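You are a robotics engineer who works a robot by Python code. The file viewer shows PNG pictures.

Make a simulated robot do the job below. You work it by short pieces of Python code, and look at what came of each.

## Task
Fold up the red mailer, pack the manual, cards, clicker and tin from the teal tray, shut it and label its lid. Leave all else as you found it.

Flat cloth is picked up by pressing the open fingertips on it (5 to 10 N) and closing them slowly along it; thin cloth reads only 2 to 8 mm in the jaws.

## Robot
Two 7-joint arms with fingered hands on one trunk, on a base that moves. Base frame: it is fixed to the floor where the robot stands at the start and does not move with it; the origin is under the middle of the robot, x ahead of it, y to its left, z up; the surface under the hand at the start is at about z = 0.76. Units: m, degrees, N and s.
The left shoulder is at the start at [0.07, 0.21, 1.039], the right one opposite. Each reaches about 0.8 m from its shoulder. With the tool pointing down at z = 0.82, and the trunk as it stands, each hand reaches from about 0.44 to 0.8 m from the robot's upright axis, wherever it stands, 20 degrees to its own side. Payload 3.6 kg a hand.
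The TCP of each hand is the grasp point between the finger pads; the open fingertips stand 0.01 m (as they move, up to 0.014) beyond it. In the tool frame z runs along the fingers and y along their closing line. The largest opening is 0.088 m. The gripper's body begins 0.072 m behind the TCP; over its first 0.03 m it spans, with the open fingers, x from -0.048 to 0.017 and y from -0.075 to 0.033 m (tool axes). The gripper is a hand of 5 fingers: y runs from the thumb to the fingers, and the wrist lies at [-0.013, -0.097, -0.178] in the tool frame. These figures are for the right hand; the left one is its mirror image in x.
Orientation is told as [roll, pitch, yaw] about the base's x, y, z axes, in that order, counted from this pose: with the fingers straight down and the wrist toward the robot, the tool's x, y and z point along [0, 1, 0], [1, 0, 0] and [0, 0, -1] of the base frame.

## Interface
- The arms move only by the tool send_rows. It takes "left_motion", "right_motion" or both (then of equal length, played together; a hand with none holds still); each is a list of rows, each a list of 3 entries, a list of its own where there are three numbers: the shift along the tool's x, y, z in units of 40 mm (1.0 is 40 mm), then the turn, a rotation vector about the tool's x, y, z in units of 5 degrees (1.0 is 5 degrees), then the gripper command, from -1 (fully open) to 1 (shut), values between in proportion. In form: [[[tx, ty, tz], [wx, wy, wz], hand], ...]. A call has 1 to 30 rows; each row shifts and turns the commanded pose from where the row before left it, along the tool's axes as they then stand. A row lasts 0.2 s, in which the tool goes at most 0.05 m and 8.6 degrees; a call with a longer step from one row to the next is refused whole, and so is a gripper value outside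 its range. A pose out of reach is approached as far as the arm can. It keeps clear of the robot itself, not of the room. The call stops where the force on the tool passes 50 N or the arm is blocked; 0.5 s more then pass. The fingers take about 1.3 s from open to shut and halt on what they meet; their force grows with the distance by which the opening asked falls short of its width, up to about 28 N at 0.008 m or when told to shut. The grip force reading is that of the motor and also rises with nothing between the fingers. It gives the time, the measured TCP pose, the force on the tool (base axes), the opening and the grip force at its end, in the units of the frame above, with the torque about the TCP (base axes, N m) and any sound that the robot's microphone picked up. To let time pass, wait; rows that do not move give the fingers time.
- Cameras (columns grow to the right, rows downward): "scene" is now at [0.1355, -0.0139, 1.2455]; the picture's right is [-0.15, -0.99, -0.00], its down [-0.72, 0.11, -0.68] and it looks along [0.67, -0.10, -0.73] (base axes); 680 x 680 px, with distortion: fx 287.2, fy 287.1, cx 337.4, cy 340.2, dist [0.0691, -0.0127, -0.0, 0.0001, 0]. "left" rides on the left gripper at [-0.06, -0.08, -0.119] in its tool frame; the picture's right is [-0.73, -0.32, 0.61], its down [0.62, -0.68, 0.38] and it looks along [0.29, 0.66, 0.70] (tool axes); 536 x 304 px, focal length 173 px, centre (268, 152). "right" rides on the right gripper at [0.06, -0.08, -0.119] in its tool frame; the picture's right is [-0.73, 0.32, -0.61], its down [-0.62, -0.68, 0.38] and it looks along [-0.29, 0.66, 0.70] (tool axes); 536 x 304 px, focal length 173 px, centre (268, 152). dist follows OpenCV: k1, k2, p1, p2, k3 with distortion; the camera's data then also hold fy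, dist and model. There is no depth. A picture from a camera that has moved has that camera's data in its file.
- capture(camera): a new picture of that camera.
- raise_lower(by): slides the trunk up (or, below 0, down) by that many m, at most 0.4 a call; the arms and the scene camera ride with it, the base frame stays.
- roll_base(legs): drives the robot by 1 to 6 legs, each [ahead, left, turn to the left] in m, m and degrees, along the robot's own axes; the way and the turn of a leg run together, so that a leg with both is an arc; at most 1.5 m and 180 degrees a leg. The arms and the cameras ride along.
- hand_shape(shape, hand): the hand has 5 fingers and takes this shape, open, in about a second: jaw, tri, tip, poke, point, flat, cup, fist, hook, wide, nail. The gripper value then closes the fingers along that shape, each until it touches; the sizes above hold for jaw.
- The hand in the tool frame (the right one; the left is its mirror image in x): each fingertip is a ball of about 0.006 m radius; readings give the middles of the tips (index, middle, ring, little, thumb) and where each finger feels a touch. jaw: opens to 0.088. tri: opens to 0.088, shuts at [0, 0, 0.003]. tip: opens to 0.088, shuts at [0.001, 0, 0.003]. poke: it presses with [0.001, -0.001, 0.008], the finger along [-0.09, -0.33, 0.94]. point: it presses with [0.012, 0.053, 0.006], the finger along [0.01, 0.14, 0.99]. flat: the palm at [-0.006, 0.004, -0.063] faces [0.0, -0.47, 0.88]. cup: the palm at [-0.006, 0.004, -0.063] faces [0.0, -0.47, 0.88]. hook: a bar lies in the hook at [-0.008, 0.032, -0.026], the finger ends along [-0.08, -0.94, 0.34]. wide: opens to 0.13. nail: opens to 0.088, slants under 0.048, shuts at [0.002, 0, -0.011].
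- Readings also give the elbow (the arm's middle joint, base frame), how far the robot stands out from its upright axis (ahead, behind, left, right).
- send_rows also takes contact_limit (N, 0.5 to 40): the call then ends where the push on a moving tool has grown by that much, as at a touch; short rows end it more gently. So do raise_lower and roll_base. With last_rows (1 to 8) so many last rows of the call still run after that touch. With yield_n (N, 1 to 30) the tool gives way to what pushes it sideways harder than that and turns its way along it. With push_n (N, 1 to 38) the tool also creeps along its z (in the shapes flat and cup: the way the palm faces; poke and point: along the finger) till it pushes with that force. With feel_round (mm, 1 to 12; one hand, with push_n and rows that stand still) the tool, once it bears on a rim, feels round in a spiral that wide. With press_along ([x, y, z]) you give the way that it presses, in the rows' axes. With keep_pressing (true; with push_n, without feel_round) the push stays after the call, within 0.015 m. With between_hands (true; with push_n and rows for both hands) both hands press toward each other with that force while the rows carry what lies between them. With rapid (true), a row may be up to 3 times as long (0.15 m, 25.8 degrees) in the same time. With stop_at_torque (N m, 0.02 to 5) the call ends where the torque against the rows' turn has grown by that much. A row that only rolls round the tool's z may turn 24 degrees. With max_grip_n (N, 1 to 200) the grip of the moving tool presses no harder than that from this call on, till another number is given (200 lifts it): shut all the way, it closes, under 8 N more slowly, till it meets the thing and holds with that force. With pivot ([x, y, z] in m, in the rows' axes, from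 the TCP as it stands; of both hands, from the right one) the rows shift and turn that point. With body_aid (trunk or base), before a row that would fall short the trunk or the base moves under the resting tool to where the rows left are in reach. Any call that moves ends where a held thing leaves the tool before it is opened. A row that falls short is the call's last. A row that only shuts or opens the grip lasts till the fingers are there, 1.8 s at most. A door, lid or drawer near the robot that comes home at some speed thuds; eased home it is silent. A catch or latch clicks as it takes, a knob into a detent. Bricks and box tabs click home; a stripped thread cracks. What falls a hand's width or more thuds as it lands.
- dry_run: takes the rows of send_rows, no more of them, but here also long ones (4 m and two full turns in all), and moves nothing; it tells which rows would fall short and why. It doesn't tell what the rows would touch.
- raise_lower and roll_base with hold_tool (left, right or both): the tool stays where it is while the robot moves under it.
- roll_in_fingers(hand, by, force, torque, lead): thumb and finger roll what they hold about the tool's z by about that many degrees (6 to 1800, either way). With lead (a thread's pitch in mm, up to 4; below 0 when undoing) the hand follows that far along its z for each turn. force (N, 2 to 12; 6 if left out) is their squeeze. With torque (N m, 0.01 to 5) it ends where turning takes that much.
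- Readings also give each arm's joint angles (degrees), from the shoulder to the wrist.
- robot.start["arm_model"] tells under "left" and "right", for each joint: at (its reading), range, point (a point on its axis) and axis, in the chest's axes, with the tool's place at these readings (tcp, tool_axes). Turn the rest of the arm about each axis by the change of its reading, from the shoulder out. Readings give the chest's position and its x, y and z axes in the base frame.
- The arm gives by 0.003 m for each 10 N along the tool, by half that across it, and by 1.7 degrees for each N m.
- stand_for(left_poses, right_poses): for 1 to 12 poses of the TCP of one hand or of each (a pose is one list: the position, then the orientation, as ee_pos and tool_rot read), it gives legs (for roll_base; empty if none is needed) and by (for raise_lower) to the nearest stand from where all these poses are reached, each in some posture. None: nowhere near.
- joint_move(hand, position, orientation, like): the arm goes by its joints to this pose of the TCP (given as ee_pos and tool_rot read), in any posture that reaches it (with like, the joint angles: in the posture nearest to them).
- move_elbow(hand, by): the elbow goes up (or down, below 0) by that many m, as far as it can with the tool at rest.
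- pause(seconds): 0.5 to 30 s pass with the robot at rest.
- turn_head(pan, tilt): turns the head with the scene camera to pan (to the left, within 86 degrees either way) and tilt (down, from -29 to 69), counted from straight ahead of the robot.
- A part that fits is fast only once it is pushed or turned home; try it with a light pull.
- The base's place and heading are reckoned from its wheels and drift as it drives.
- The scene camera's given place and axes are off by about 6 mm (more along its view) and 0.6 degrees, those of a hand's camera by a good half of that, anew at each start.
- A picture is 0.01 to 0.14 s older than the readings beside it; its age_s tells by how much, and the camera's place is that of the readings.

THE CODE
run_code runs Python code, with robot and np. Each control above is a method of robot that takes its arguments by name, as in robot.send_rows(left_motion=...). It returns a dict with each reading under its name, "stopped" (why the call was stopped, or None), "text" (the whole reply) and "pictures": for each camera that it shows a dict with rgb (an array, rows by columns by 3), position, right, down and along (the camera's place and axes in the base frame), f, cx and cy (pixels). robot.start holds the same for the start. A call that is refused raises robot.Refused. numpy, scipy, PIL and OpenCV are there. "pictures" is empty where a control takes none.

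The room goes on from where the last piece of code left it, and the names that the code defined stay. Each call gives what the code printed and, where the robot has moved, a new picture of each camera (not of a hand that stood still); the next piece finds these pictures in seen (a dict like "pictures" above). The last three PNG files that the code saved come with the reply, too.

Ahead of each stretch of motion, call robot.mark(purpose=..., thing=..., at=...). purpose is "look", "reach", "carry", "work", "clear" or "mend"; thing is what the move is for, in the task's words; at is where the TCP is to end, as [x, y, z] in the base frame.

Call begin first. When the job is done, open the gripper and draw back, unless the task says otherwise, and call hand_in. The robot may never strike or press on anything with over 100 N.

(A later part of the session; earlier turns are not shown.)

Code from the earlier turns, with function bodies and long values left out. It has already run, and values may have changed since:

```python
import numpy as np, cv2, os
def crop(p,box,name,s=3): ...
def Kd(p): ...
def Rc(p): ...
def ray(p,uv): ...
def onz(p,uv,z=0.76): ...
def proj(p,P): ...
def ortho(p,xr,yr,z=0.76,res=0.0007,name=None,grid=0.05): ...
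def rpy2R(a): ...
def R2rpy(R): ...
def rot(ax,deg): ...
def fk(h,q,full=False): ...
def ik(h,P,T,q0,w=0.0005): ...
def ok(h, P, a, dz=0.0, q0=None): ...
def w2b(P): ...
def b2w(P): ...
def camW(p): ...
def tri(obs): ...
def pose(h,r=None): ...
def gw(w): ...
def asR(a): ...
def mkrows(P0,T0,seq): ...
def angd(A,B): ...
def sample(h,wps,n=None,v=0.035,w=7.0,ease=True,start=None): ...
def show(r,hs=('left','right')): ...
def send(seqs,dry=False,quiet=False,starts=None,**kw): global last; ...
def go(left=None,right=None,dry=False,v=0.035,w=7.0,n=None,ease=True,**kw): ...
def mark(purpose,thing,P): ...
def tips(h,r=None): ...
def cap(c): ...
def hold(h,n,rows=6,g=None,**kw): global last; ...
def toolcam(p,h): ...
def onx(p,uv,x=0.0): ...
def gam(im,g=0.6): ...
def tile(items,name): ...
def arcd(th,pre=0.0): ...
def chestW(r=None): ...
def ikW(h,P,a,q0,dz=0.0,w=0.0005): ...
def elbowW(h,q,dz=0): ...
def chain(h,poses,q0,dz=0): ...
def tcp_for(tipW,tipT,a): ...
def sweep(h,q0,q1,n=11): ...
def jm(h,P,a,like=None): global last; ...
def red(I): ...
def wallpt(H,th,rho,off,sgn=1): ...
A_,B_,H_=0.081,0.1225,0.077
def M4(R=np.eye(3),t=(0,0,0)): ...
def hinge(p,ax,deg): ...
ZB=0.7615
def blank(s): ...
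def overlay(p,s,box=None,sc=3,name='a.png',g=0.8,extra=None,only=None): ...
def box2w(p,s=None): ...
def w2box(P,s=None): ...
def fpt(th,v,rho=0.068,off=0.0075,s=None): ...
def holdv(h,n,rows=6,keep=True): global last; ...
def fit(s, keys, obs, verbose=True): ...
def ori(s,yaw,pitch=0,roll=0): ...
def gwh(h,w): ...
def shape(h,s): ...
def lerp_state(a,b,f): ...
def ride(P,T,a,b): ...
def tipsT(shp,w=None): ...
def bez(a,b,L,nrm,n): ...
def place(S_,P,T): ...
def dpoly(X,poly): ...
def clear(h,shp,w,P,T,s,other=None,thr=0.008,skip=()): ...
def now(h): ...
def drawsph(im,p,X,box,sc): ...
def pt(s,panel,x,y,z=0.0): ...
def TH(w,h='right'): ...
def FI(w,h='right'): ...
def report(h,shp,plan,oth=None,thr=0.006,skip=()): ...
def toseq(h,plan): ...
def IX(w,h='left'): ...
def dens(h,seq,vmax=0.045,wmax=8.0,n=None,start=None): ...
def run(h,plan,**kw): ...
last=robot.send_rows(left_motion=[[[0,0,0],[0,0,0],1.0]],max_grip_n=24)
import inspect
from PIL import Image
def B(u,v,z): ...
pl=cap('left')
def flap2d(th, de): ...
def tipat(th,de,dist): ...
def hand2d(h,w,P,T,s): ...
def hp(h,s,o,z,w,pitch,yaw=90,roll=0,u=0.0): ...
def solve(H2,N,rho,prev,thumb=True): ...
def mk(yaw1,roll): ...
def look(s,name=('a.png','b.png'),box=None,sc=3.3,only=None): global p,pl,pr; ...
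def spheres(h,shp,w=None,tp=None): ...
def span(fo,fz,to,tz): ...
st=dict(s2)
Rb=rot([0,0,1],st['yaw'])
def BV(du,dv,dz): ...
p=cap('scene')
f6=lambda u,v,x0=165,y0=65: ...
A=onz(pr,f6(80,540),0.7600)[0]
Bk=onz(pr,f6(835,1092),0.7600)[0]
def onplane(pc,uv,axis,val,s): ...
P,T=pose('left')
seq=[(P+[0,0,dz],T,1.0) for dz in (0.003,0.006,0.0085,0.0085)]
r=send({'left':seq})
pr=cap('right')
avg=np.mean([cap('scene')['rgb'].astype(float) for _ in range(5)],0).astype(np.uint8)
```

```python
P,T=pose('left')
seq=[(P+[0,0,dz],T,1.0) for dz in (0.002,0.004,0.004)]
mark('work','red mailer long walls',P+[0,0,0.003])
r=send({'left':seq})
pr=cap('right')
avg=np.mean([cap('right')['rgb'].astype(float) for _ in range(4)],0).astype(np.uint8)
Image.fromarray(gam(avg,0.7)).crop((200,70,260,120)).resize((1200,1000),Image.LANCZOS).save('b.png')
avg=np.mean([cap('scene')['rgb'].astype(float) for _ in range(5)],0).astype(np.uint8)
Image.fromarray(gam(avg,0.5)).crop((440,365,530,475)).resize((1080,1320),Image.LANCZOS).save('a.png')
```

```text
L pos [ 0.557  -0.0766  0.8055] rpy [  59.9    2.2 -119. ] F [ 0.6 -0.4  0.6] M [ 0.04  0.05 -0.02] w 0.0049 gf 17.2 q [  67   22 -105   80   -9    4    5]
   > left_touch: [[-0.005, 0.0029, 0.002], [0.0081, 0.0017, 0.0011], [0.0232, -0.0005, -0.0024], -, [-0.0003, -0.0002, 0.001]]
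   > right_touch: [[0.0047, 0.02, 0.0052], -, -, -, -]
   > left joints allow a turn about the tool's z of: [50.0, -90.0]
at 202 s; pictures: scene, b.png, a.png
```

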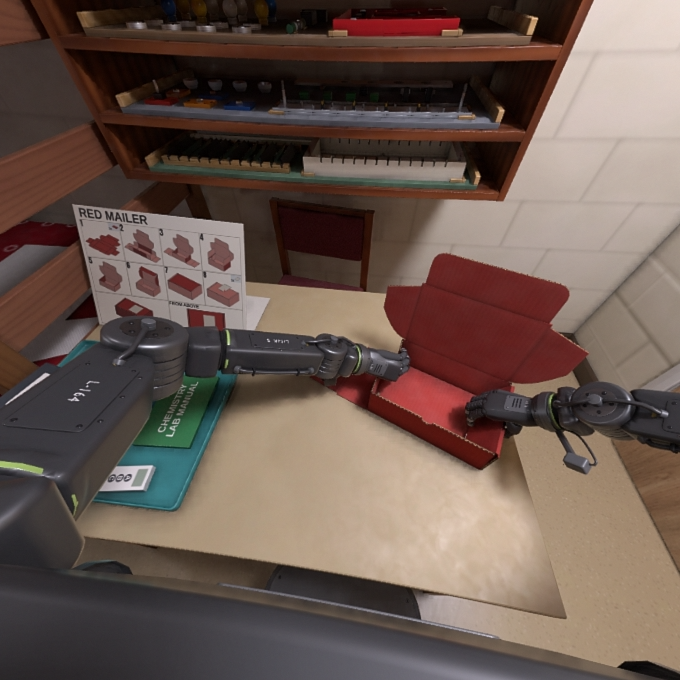

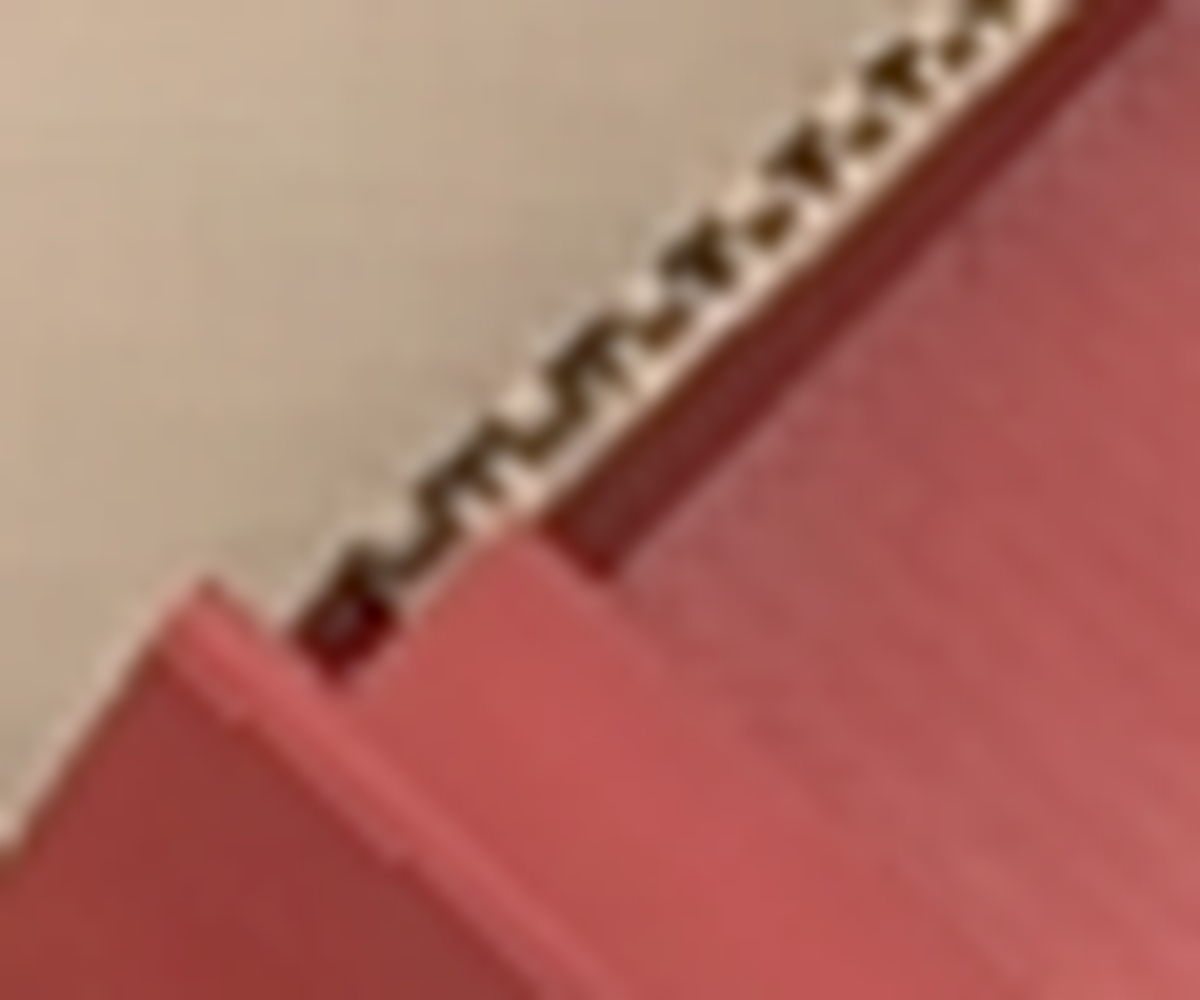

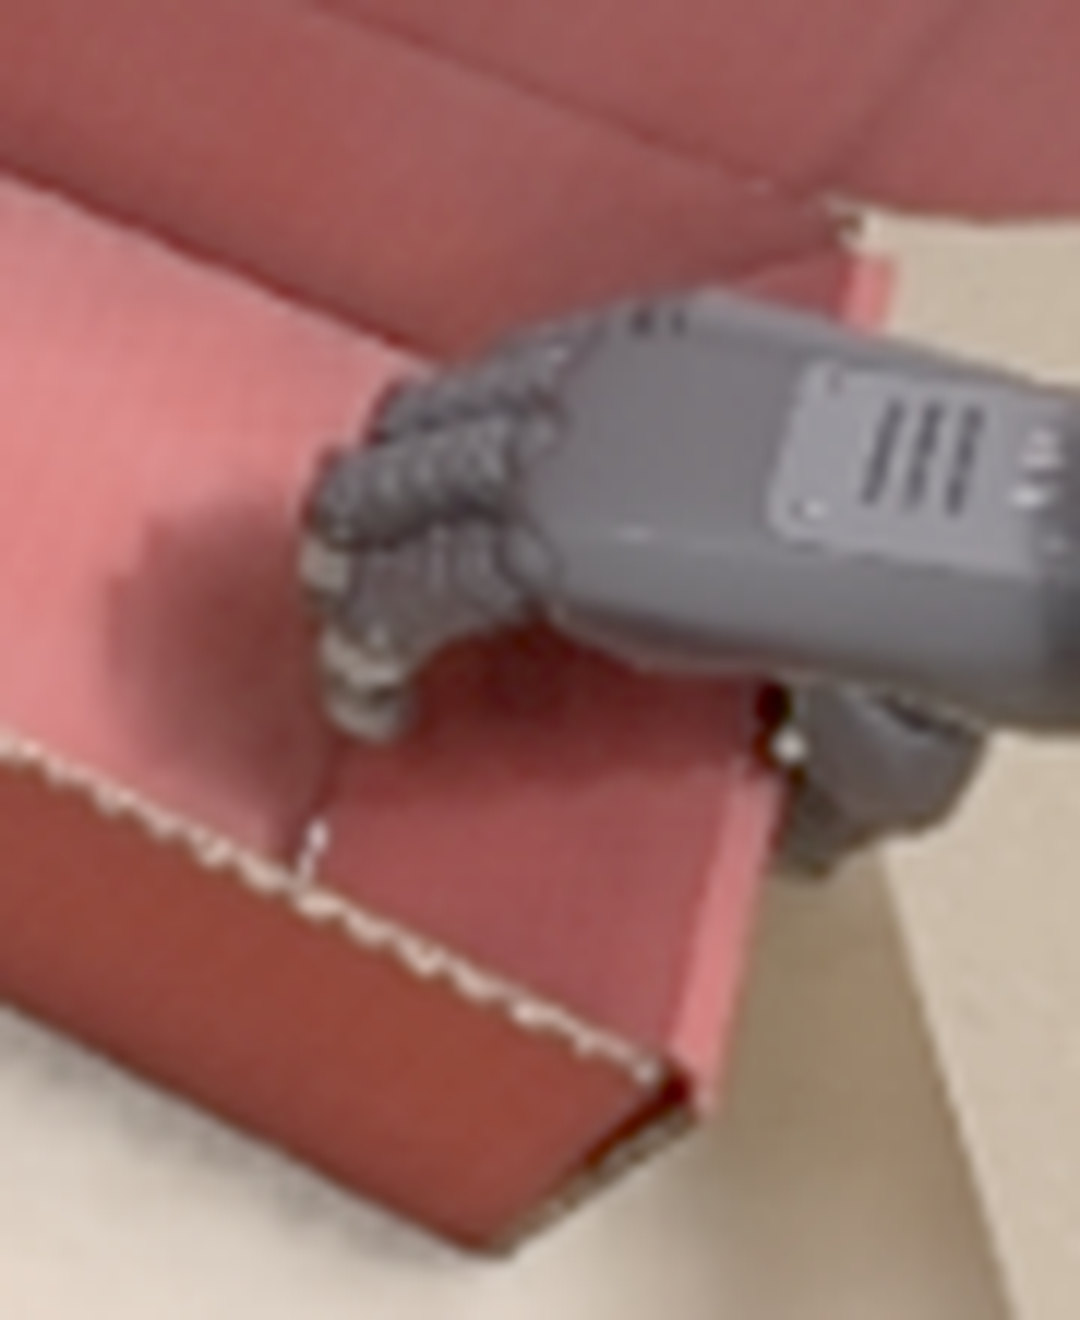

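```python
Image.fromarray(gam(avg,0.6)).save('c.png')
avg=np.mean([cap('right')['rgb'].astype(float) for _ in range(4)],0).astype(np.uint8); pr=cap('right')
Image.fromarray(gam(avg,0.6)).crop((155,65,385,265)).resize((1380,1200),Image.LANCZOS).save('b.png')
import os; os.remove('c.png')
```

```text
at 202 s; pictures: b.png
```

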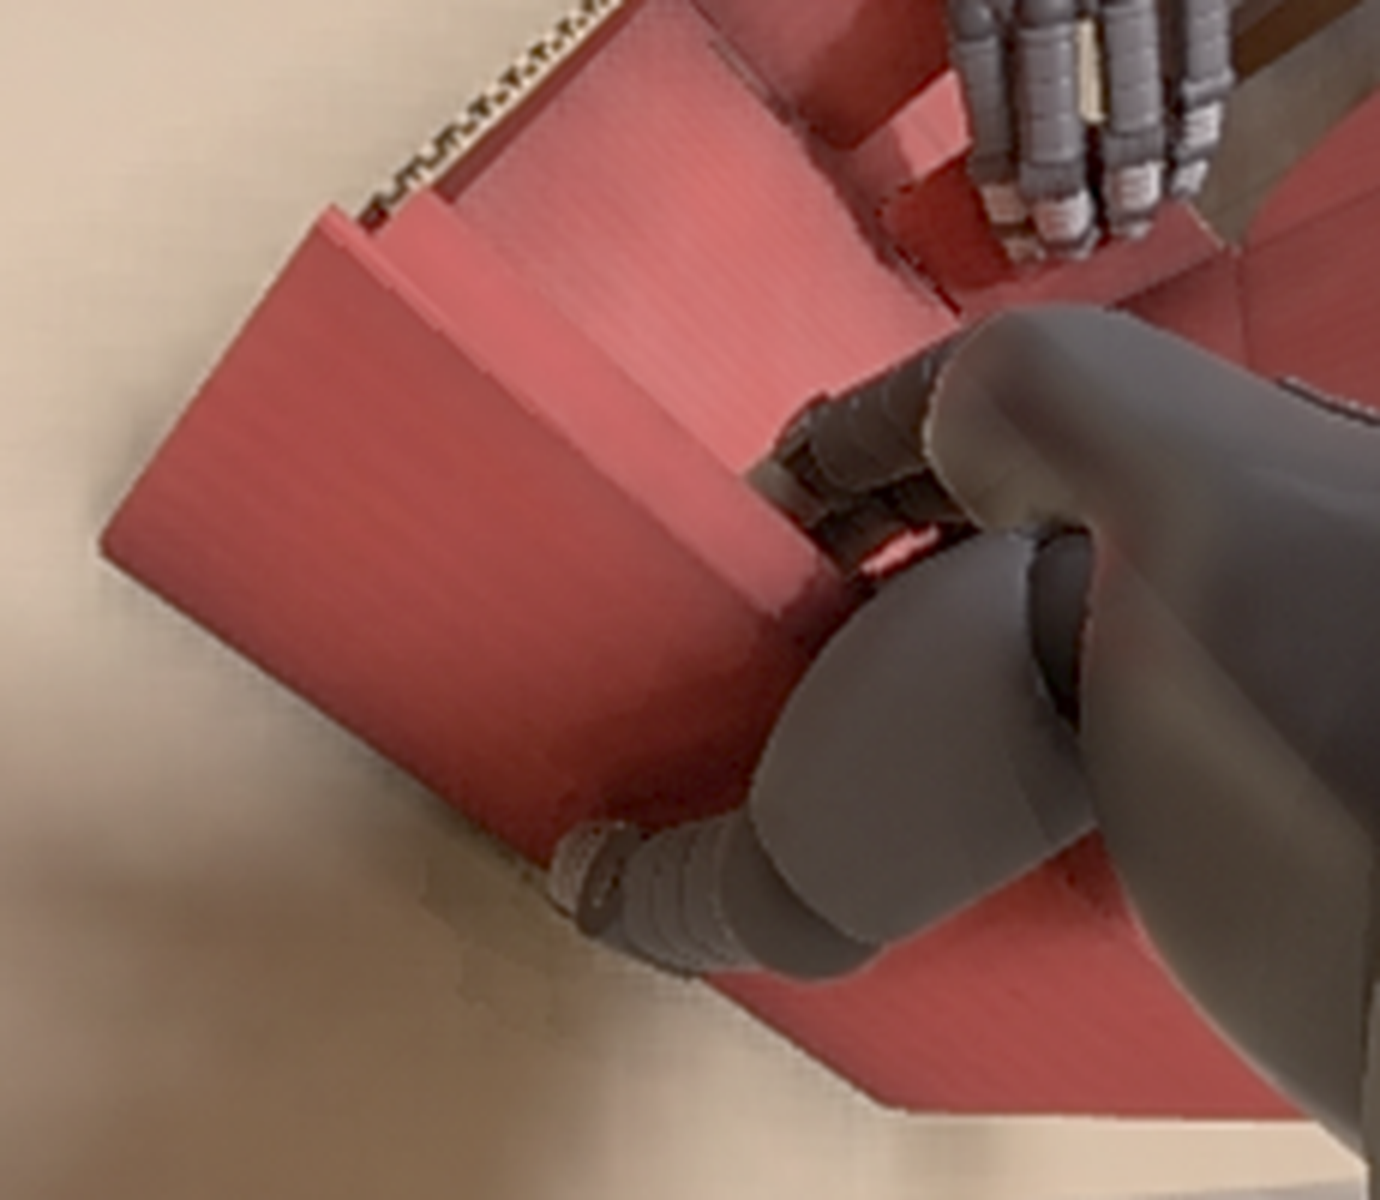

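```python
f6=lambda u,v,x0=155,y0=65:np.array([u/6+x0-0.5,v/6+y0-0.5])
A=onz(pr,f6(100,548),0.7600)[0]; Bk=onz(pr,f6(890,1107),0.7600)[0]
yaw=float(np.degrees(np.arctan2(*(Bk-A)[1::-1]))); print(A,Bk,np.linalg.norm(A-Bk),yaw)
Rb=rot([0,0,1],yaw); c=(A+Bk)/2+Rb@np.array([0,0.1235,0]); st.update(x=float(c[0]),y=float(c[1]),yaw=yaw,b=87,f=91); print(st)
P,T=pose('right'); print(np.round(w2box(P,st),4),[np.round(w2box(P+T@np.array(t),st),4) for t in last['right_fingertips']])
T1=ori(st,90,-1,-2); u0=w2box(P,st)[0]
seq=[(B(u0,-0.1155,0.7895),T1,gwh('right',0.027)),(B(u0,-0.119,0.788),T1,gwh('right',0.016)),(B(u0,-0.1212,0.786),T1,gwh('right',0.007)),(B(u0,-0.1215,0.785),T1,1.0),(B(u0,-0.1215,0.785),T1,1.0)]
mark('mend','red mailer right inner wall',B(u0,-0.1215,0.774))
r=send({'right':seq},max_grip_n=14)
P,T=pose('right'); dn=[float(x) for x in T.T@np.array([0,0,-1.])]
r=send({'right':[(P-[0,0,dz],T,1.0) for dz in (0.002,0.004,0.006,0.006,0.006,0.006,0.006,0.006,0.006)]},push_n=28,press_along=dn,keep_pressing=True)
P,T=pose('right'); print([np.round(w2box(P+T@np.array(t),st),4) for t in last['right_touch'] if t is not None and len(np.atleast_1d(t))==3])
avg=np.mean([cap('right')['rgb'].astype(float) for _ in range(4)],0).astype(np.uint8); pr=cap('right')
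Image.fromarray(gam(avg,0.6)).crop((175,55,375,245)).resize((1200,1140),Image.LANCZOS).save('b.png')
```

```text
[ 0.3497876  -0.24212191  0.76      ] [ 0.50108172 -0.30685443  0.76      ] 0.16456065645826815 -23.16408640447031
{'x': 0.47401532279489234, 'y': -0.1609444852696909, 'yaw': -23.16408640447031, 'b': 87, 'f': 91, 'efR': 90, 'ebR': 90, 'ebL': 105, 'efL': 88, 'lid': 0, 'sR': 90, 'iR': 78.6373}
[-0.008  -0.1072  0.7901] [array([-0.0131, -0.0827,  0.7882]), array([ 0.0012, -0.0824,  0.7884]), array([ 0.0152, -0.0809,  0.7915]), array([ 0.027 , -0.0811,  0.8035]), array([-0.0085, -0.133 ,  0.7875])]
R pos [ 0.4179 -0.2704  0.7851] rpy [-2.3 -1.2 66.9] F [-1.4 -0.3  2.7] M [-0.01 -0.01  0.07] w 0.0131 gf 13.8 q [  96   67 -139  106  -53   18  112]
   > left_touch: [[-0.0037, 0.0029, 0.0018], [0.0102, 0.001, 0.0017], [0.0218, -0.0009, -0.002], -, [-0.0001, -0.0012, 0.0017]]
   > right_touch: [[0.0042, 0.0073, 0.0015], [-0.009, 0.0066, 0.002], -, [-0.0362, 0.0074, -0.0096], [0.0006, -0.0037, 0.0006]]
   > right joints allow a turn about the tool's z of: [10.0, -270.0]
R pos [ 0.4188 -0.2698  0.7732] rpy [-2.5 -1.1 67.1] F [-2.  -1.4 25.1] M [-0.2  -0.04  0.05] w 0.0123 gf 14.0 q [  92   66 -136  104  -52   16  109]
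   > left_mean force: [2.73, 1.01, 0.86]
   > left_touch: [[-0.0049, 0.0038, 0.0024], [0.0084, 0.0016, 0.0019], [0.0218, -0.0007, -0.0006], [0.0318, -0.0003, -0.009], [-0.0001, -0.0004, 0.0014]]
   > right_mean force: [-2.46, -1.8, 22.75]
   > right_still pressing with: 28
   > right_touch: [[0.0051, 0.0045, 0.0022], [-0.0091, 0.0049, 0.0019], -, -, [0.0003, -0.0044, 0.0004]]
   > right joints allow a turn about the tool's z of: [10.0, -260.0]
   > heard: click, click
[array([-0.013 , -0.1173,  0.7709]), array([ 0.0012, -0.1168,  0.7718]), array([-0.0082, -0.1262,  0.7727])]
at 207 s; pictures: scene, right, left, b.png
```

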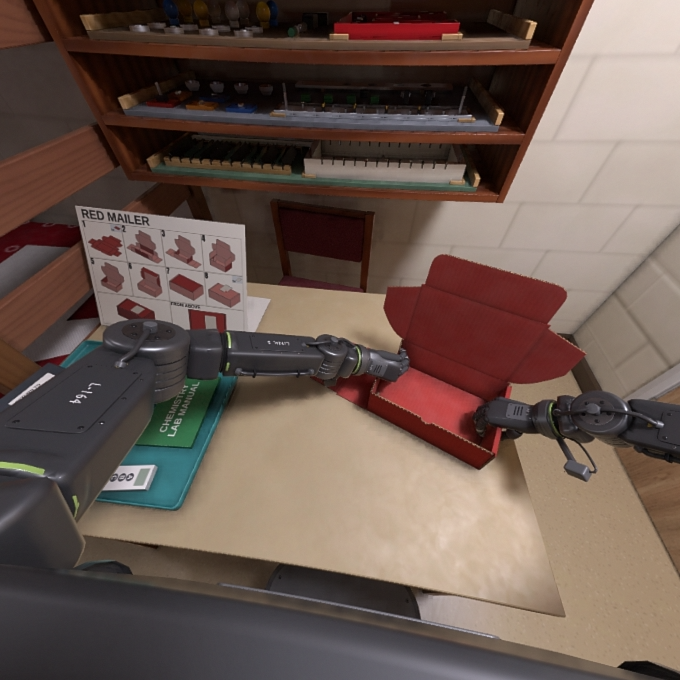

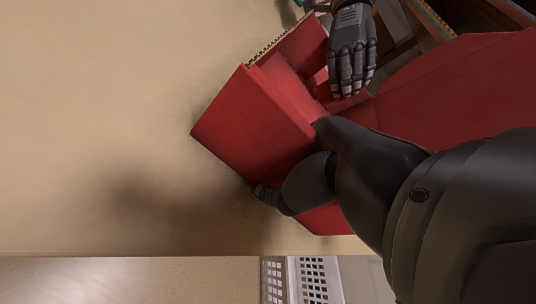

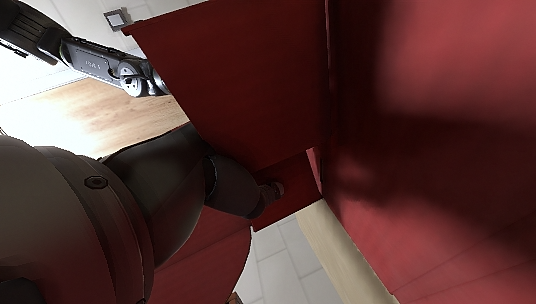

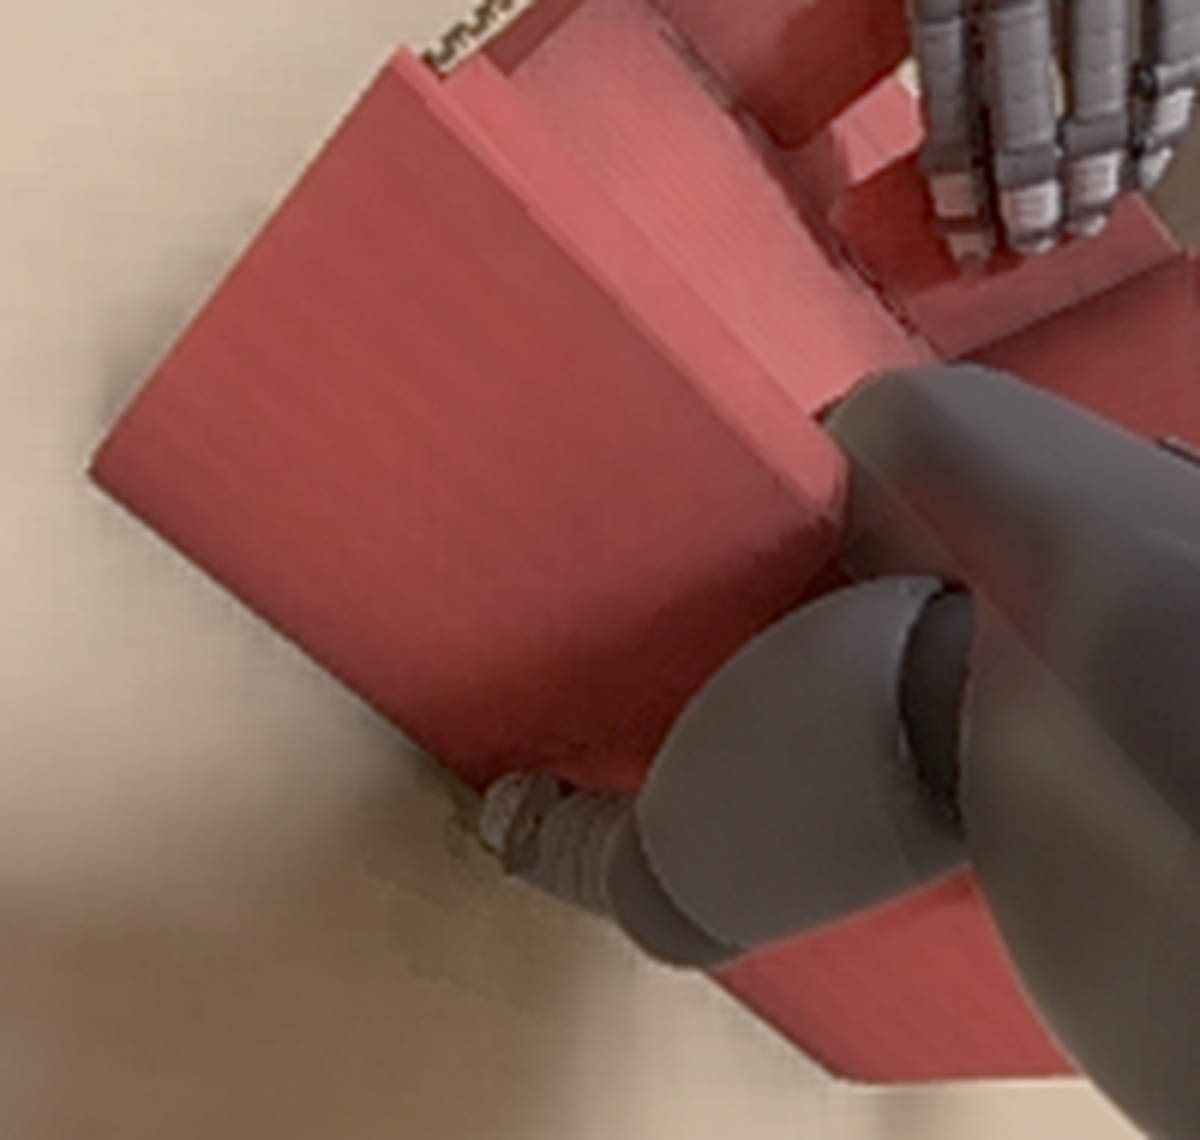

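```python
st.update(sR=90,iR=180,f=91,b=87)
p=cap('scene'); p['position']=p['position']+np.array([0.011,0,0]); pr=cap('right')
obs=(p,np.array([0,0,680,680]),1,[])
def tilt(s,tau):
    # left end up about the right bottom edge
    t=dict(s); a=np.radians(tau); c=box2w([0,-B_+B_*np.cos(a),0],s); t.update(x=c[0],y=c[1],z=ZB+B_*np.sin(a),roll=tau); return t
def BB(s,u,v,z): return box2w([u,v,z],s)
def test(x,y,yaw):
    s=dict(st,x=x,y=y,yaw=yaw); print('=====',x,y,yaw)
    R=[(BB(s,-0.008,-0.1215,0.775),ori(s,90,-1,-2),1),(BB(s,-0.01,-0.11,0.86),ori(s,90,-8,-8),0),(BB(s,-0.014,0.13,0.86),ori(s,90,-25,-10),0),(BB(s,-0.014,0.10,0.805),ori(s,90,-30,-10),1),(BB(s,-0.014,0.085,0.865),ori(s,90,-30,-10),1),(BB(s,-0.01,-0.02,0.772),ori(s,90,0,-10),1)]
    r=robot.dry_run(right_motion=mkrows(*pose('right'),R)); print(r['text'].split('\n')[0])
    L=[(pose('left')[0]+[0,0,0.06],pose('left')[1],0),(BB(s,-0.03,0.30,0.88),ori(s,-85,-20,15),1),(BB(s,0,0.31,0.775),ori(s,-85,-36,0),1),(BB(s,0,0.24,0.775),ori(s,-88,-36,0),1),(BB(s,0,0.15,0.81),ori(s,-90,-36,0),0),(BB(s,0,0.134,0.858),ori(s,-90,-50,0),0),(BB(s,0,0.103,0.836),ori(s,-90,-29,0),0),(BB(s,0,0.12,0.773),ori(s,-90,-2,0),0)]
    r=robot.dry_run(left_motion=mkrows(*pose('left'),L)); print(r['text'].split('\n')[0])
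    print([clear('left','jaw',0.0,P,T,dict(s,sL=90),thr=0.05,skip=[k for k in blank(s)]) for P,T,g in L[1:4]])
for c in ((0.43,-0.11,0),(0.43,-0.11,10),(0.43,-0.08,10),(0.40,-0.11,5),(0.45,-0.13,15)): test(*c)
```

```text
===== 0.43 -0.11 0
right hand would fall short: row 3 (row 3: the arm would meet the other arm; short by 0.003 m and 0.0 degrees; another posture of the arm reaches the last pose; with body_aid the robot looks for a place from which the rows are in reach)
every row is in reach
[[], ['table:th_10 4'], ['table:th_10 4']]
===== 0.43 -0.11 10
every row is in reach
every row is in reach
[[], ['table:th_10 4'], ['table:th_10 4']]
===== 0.43 -0.08 10
every row is in reach
every row is in reach
[[], ['table:th_10 4'], ['table:th_10 4']]
===== 0.4 -0.11 5
every row is in reach
every row is in reach
[[], ['table:th_10 4'], ['table:th_10 4']]
===== 0.45 -0.13 15
every row is in reach
every row is in reach
[[], ['table:th_10 4'], ['table:th_10 4']]
at 207 s; pictures: scene
```

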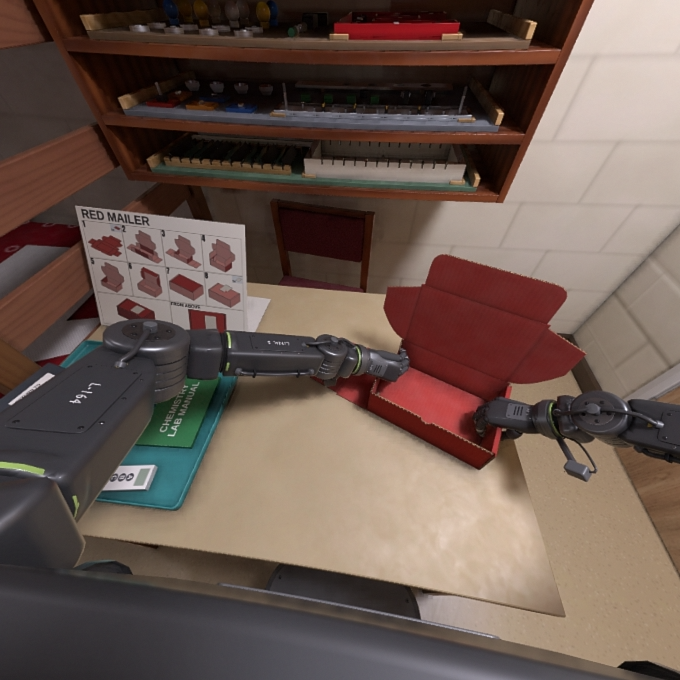

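```python
s_new=dict(st,x=0.44,y=-0.112,yaw=4.0)
seqs={}
ts=[0,0.06,0.2,0.38,0.58,0.78,0.93,1.0]
for h,dz in(('left',0.0),('right',0.008)):
    P,T=pose(h); seqs[h]=[]
    for t in ts:
        s=dict(st,**{k:st[k]+(s_new[k]-st[k])*t for k in('x','y','yaw')})
        Pn,Tn=ride(P,T,st,s); seqs[h].append((Pn+[0,0,dz],Tn,1.0))
r=send(seqs,dry=True)
if 'every row is in reach' in r['text']:
    mark('carry','red mailer',seqs['right'][-1][0]-[0,0,0.008])
    r=send(seqs); st=s_new; Rb=rot([0,0,1],st['yaw'])
    bx=(250,200,560,520)
    look(st)
```

```text
every row is in reach
left fingertips at the last pose, as now bent (base frame): [[0.508, -0.207, 0.799], [0.515, -0.204, 0.812], [0.519, -0.203, 0.825], [0.517, -0.203, 0.841], [0.506, -0.197, 0.804]]
right fingertips at the last pose, as now bent (base frame): [[0.497, -0.429, 0.77], [0.51, -0.425, 0.771], [0.523, -0.42, 0.775], [0.536, -0.42, 0.784], [0.505, -0.445, 0.771]]
L pos [4.758e-01 8.000e-04 8.052e-01] rpy [ 59.9   2.3 -92.2] F [ 1.  -0.3  3.3] M [ 0.04 -0.01 -0.08] w 0.002 gf 23.8 q [ 47  37 -92 110 -18 -37   5]
R pos [ 0.4401 -0.2348  0.7728] rpy [-2.3 -1.1 94.1] F [-1.2 -3.2  7.3] M [-0.21 -0.04  0.01] w 0.0112 gf 14.3 q [  81   56 -120   91  -46   39   87]
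   > left_touch: [[-0.0039, 0.0032, 0.0025], [0.0081, 0.0009, 0.0016], [0.0219, -0.0007, -0.0012], [0.032, 0.0001, -0.0093], [-0.0002, 0.0002, 0.0013]]
   > right_touch: [[0.0053, 0.0063, 0.0023], [-0.0091, 0.0053, 0.0012], -, -, [0.0002, -0.0041, 0.0009]]
   > left joints allow a turn about the tool's z of: [150.0, -140.0]
   > right joints allow a turn about the tool's z of: [30.0, -250.0]
at 209 s; pictures: scene, right, left, a.png, b.png
```

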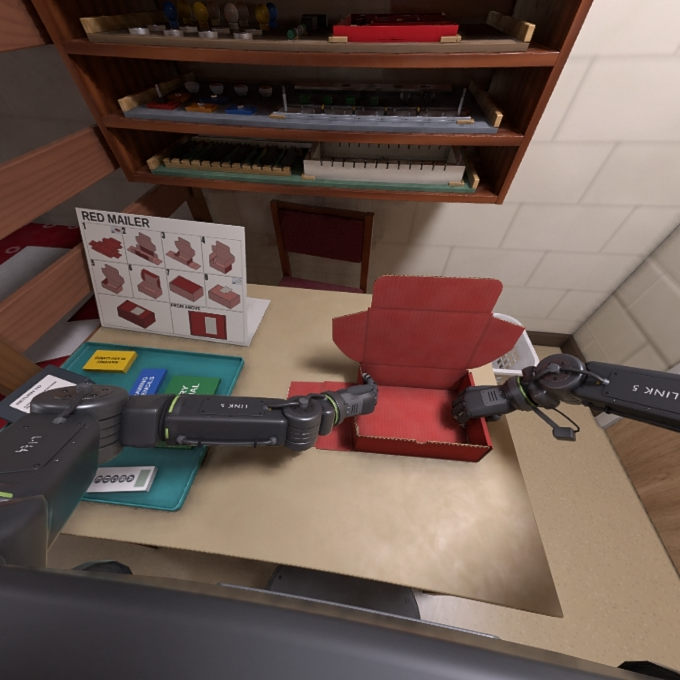

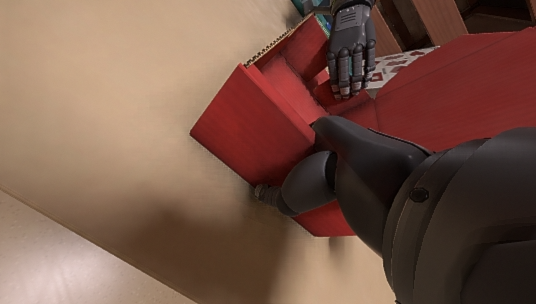

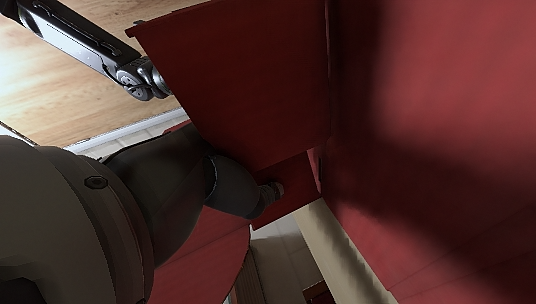

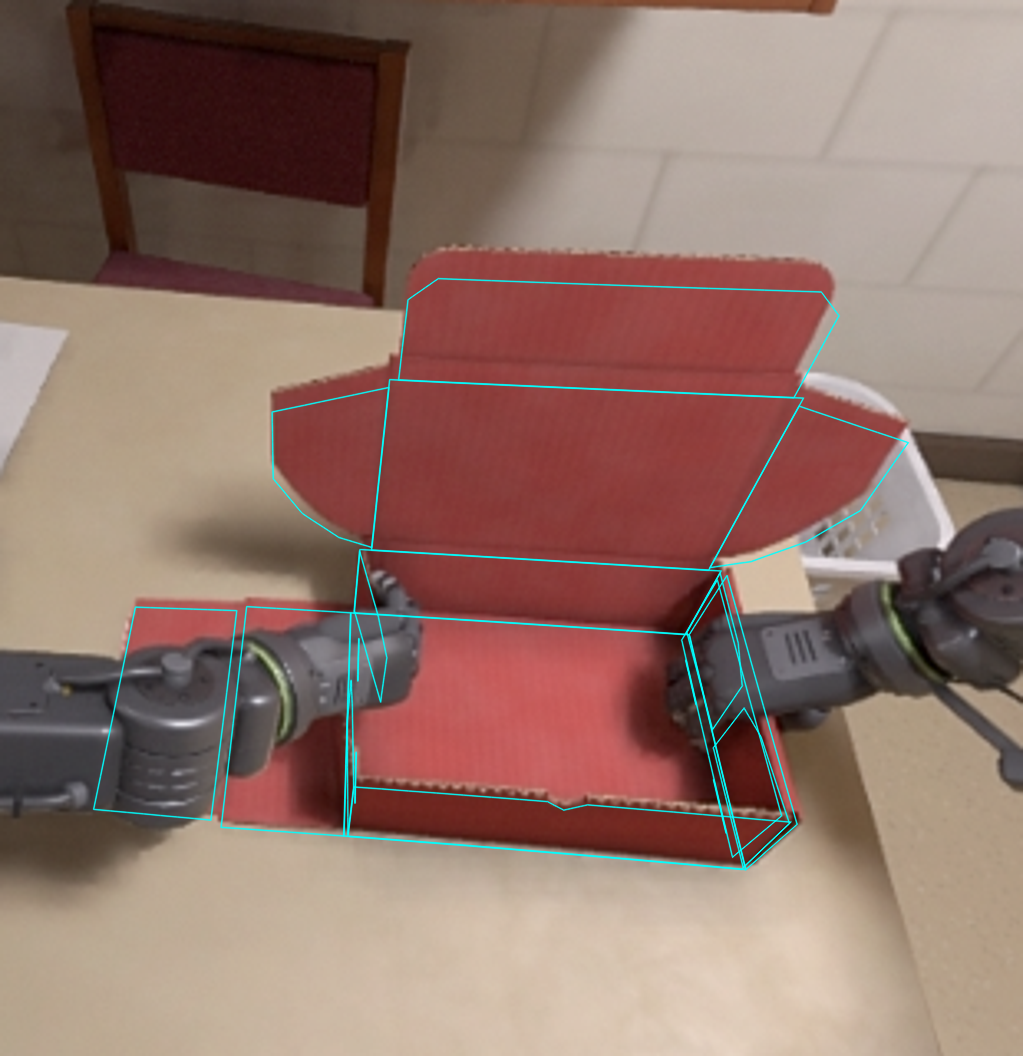

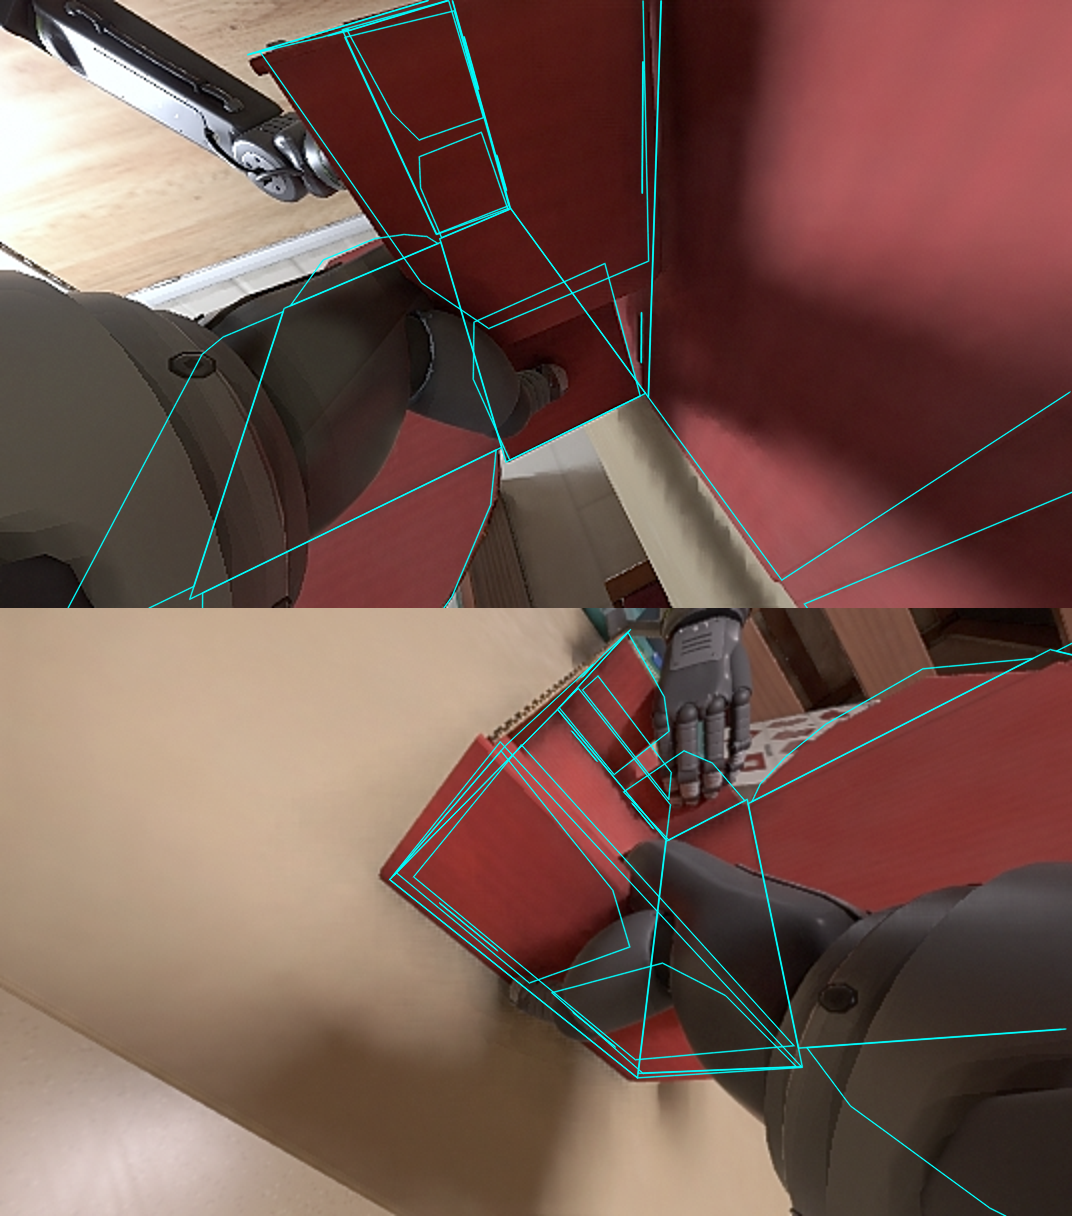

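```python
scB=cap('scene'); scB['rgb']=np.mean([cap('scene')['rgb'].astype(float) for _ in range(8)],0).astype(np.uint8)
obsL=(pl,np.array([0,0,536,304]),2,[('base',3,645,395),('b',1,506,461),('sL',2,778,580)])
obsR=(pr,np.array([0,0,536,304]),2,[('base',1,381,264),('base',2,633,471),('base',3,668,232)])
obs=(p,np.array(bx),3.3,[('base',1,742,866),('base',0,346,836),('sL',1,222,825),('sL',2,247,599),('iL',2,137,600)])
s1=fit(st,['x','y','yaw'],[obs,obsL,obsR]); st.update(x=s1['x'],y=s1['y'],yaw=s1['yaw'],lid=-4)
Rb=rot([0,0,1],st['yaw']); uax=Rb@np.array([1.,0,0])
piv=box2w([0,B_+0.001,0.7605],st)
def tipL(s,phi):
    a=np.radians(phi); c=box2w([0,B_-B_*np.cos(a),0],s); t=dict(s); t.update(x=c[0],y=c[1],z=ZB+B_*np.sin(a),roll=-phi,sL=phi); return t
PR,TR=pose('right'); PL,TL=pose('left')
def rr(phi,lag=0):
    Q=rot(uax,-phi); return piv+Q@(PR-piv),rot(uax,-(phi-lag))@TR
for phi in (30,45,55,62):
    seq=[(*rr(a),1.0) for a in np.linspace(0,phi,9)[1:]]
    r=robot.dry_run(right_motion=mkrows(PR,TR,seq)); print(phi,r['text'].split('\n')[0])
    t=tipL(st,phi); print('   dust min z',np.round(blank(t)['dL'][1][:,2].min(),3),'tuck',np.round(blank(t)['tuck'][1][1],3))
q=chain('right',[rr(a) for a in (10,20,30,40,50,60)],last['right_joint angles'])
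print([ (j['range']) for j in robot.start['arm_model']['right']['joints']] if 'joints' in robot.start['arm_model']['right'] else robot.start['arm_model']['right'].keys())
```

```text
{'x': 0.439, 'y': -0.112, 'yaw': 3.1998, 'b': 87, 'f': 91, 'efR': 90, 'ebR': 90, 'ebL': 105, 'efL': 88, 'lid': 0, 'sR': 90, 'iR': 180} res [ 0.7  2.3 -1.4 -0.5 -0.9 -0.4  0.2  1.5 -0.   1.   0.8  0.4 -0.4 -0.5
 -0.4 -1.5  2.2  0.3  0.4 -1.1 -1.   0.3]
30 every row is in reach
   dust min z 0.832 tuck [0.536 0.147 1.019]
45 every row is in reach
   dust min z 0.814 tuck [0.532 0.209 0.976]
55 every row is in reach
   dust min z 0.795 tuck [0.53  0.243 0.94 ]
62 every row is in reach
   dust min z 0.779 tuck [0.529 0.263 0.911]
[ 0.44  -0.229  0.815] [-2.  9. 94.] [  96   54 -130  101  -61   38  109] err 0.000 0.0 elbow [ 0.27 -0.45  1.18]
[ 0.439 -0.216  0.856] [-2. 19. 94.] [ 107   48 -135  108  -72   42  129] err 0.000 0.0 elbow [ 0.28 -0.43  1.22]
[ 0.438 -0.196  0.894] [-2. 29. 94.] [ 115   40 -137  111  -77   48  143] err 0.000 0.0 elbow [ 0.3  -0.39  1.26]
[ 0.436 -0.169  0.928] [-2. 39. 94.] [ 119   29 -136  111  -76   55  153] err 0.000 0.0 elbow [ 0.32 -0.34  1.29]
[ 0.435 -0.138  0.957] [-1. 49. 95.] [ 121   18 -133  108  -72   64  158] err 0.000 0.0 elbow [ 0.33 -0.28  1.31]
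[ 0.433 -0.101  0.98 ] [-1. 59. 95.] [ 122    6 -131  101  -68   73  161] err 0.000 0.0 elbow [ 0.34 -0.22  1.32]
dict_keys(['at', 'range', 'point', 'axis', 'slides', 'tcp', 'tool_axes'])
at 209 s; pictures: scene
```

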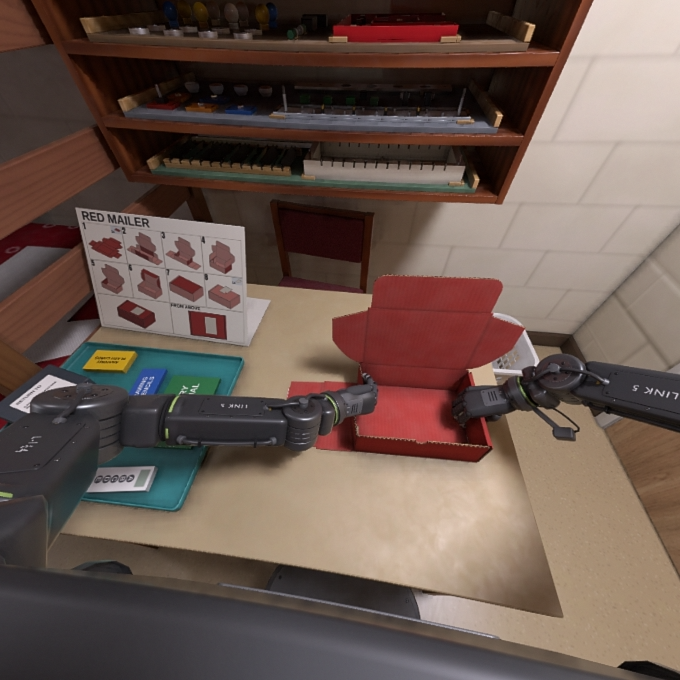

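```python
thW=PL+TL@np.array(last['left_fingertips'][4]); print(np.round(w2box(thW,st),4))
def ll(phi,w,inw):
    Q=rot(uax,-phi); T=rot(uax,-phi*0.25)@TL
    return tcp_for(piv+Q@(thW-piv-Rb@np.array([0,inw,0])),TH(w)*[-1,1,1]+[0,0,-0.002],T),T
phis=[0,2,6,11,16,21,26,30,32]
planL=[]
for i,a in enumerate(phis):
    w=[0.014,0.018][min(i,1)]; inw=min(0.004,0.002*i)
    planL.append((*ll(a,w,inw),w,dict(tipL(st,a),efL=min(110,88+a),ebL=108)))
report('left','jaw',planL,None,thr=0.008)
seqs={'left':toseq('left',planL),'right':[(*rr(a),1.0) for a in phis]}
r=send(seqs,dry=True)
```

```text
[0.0435 0.1136 0.8054]
[0.042 0.101 0.805] [ 60.   2. -92.] 0.014 ['efL:th_0 -2', 'ebL:th_10 -2']
[0.042 0.098 0.806] [ 60.   2. -92.] 0.018 ['efL:th_0 -3', 'ebL:th_10 -4']
[0.042 0.099 0.807] [ 60.   1. -92.] 0.018 ['efL:th_0 -2', 'ebL:th_10 -5']
[0.042 0.101 0.808] [ 60.  -0. -92.] 0.018 ['efL:th_0 -1', 'ebL:th_10 -5']
[0.042 0.103 0.808] [ 60.  -2. -92.] 0.018 ['efL:palm -2', 'ebL:th_10 -5']
[0.042 0.104 0.808] [ 60.  -3. -92.] 0.018 ['efL:palm -3', 'ebL:th_10 -5']
[0.042 0.104 0.808] [ 61.  -4. -92.] 0.018 ['efL:palm -3', 'ebL:th_10 -5']
[0.042 0.103 0.808] [ 61.  -5. -92.] 0.018 ['efL:palm -2', 'ebL:th_10 -5']
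[0.042 0.102 0.808] [ 61.  -6. -92.] 0.018 ['efL:palm -2', 'ebL:th_10 -5']
every row is in reach
left fingertips at the last pose, as now bent (base frame): [[0.505, -0.197, 0.803], [0.511, -0.193, 0.814], [0.515, -0.19, 0.828], [0.512, -0.188, 0.844], [0.503, -0.186, 0.807]]
right fingertips at the last pose, as now bent (base frame): [[0.489, -0.389, 0.895], [0.503, -0.385, 0.895], [0.516, -0.379, 0.897], [0.527, -0.373, 0.905], [0.496, -0.401, 0.904]]
at 209 s; pictures: scene
```

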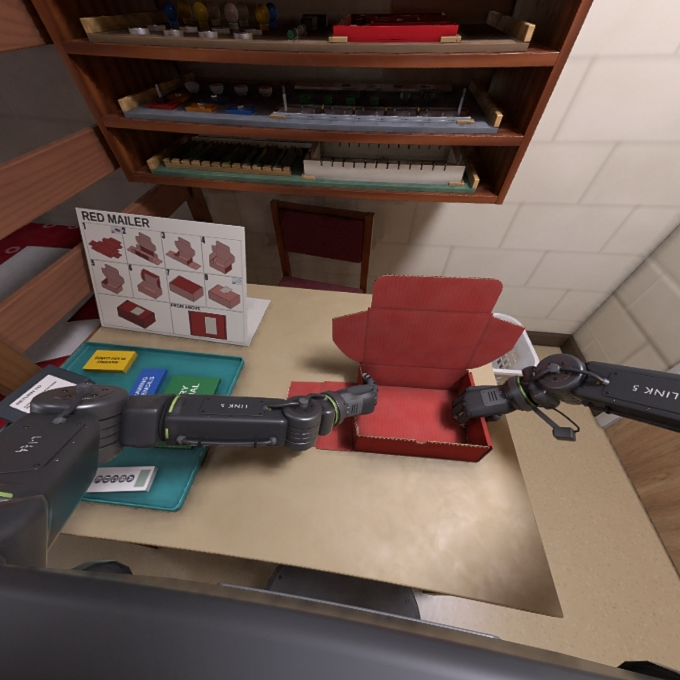

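```python
mark('work','red mailer left side flap',seqs['right'][-1][0])
r=send(seqs,max_grip_n=26)
look(dict(tipL(st,32),efL=105,ebL=112),box=(220,170,560,520),sc=3)
```

```text
L pos [0.472  0.0114 0.8083] rpy [ 60.6  -5.8 -92.2] F [0.3 2.5 1.9] M [-0.03  0.16 -0.09] w 0.018 gf 0.0 q [ 40  41 -87 111 -29 -29  15]
R pos [ 0.4389 -0.1895  0.8989] rpy [-1.7 30.8 94.6] F [-0.8 -2.5 -0.2] M [-0.02  0.09  0.05] w 0.0061 gf 25.8 q [ 107   44 -124  112  -84   59  148]
   > left_touch: [-, -, -, -, [-0.0096, -0.0144, -0.0763]]
   > right_touch: [[0.0026, 0.0049, 0.0022], [-0.0099, 0.0044, 0.0026], [-0.0231, 0.0049, -0.0008], [-0.0363, 0.0035, -0.0108], [-0.0002, -0.0038, 0.0006]]
   > left joints allow a turn about the tool's z of: [160.0, -140.0]
   > right joints allow a turn about the tool's z of: [10.0, -70.0]
at 212 s; pictures: scene, right, left, a.png, b.png
```

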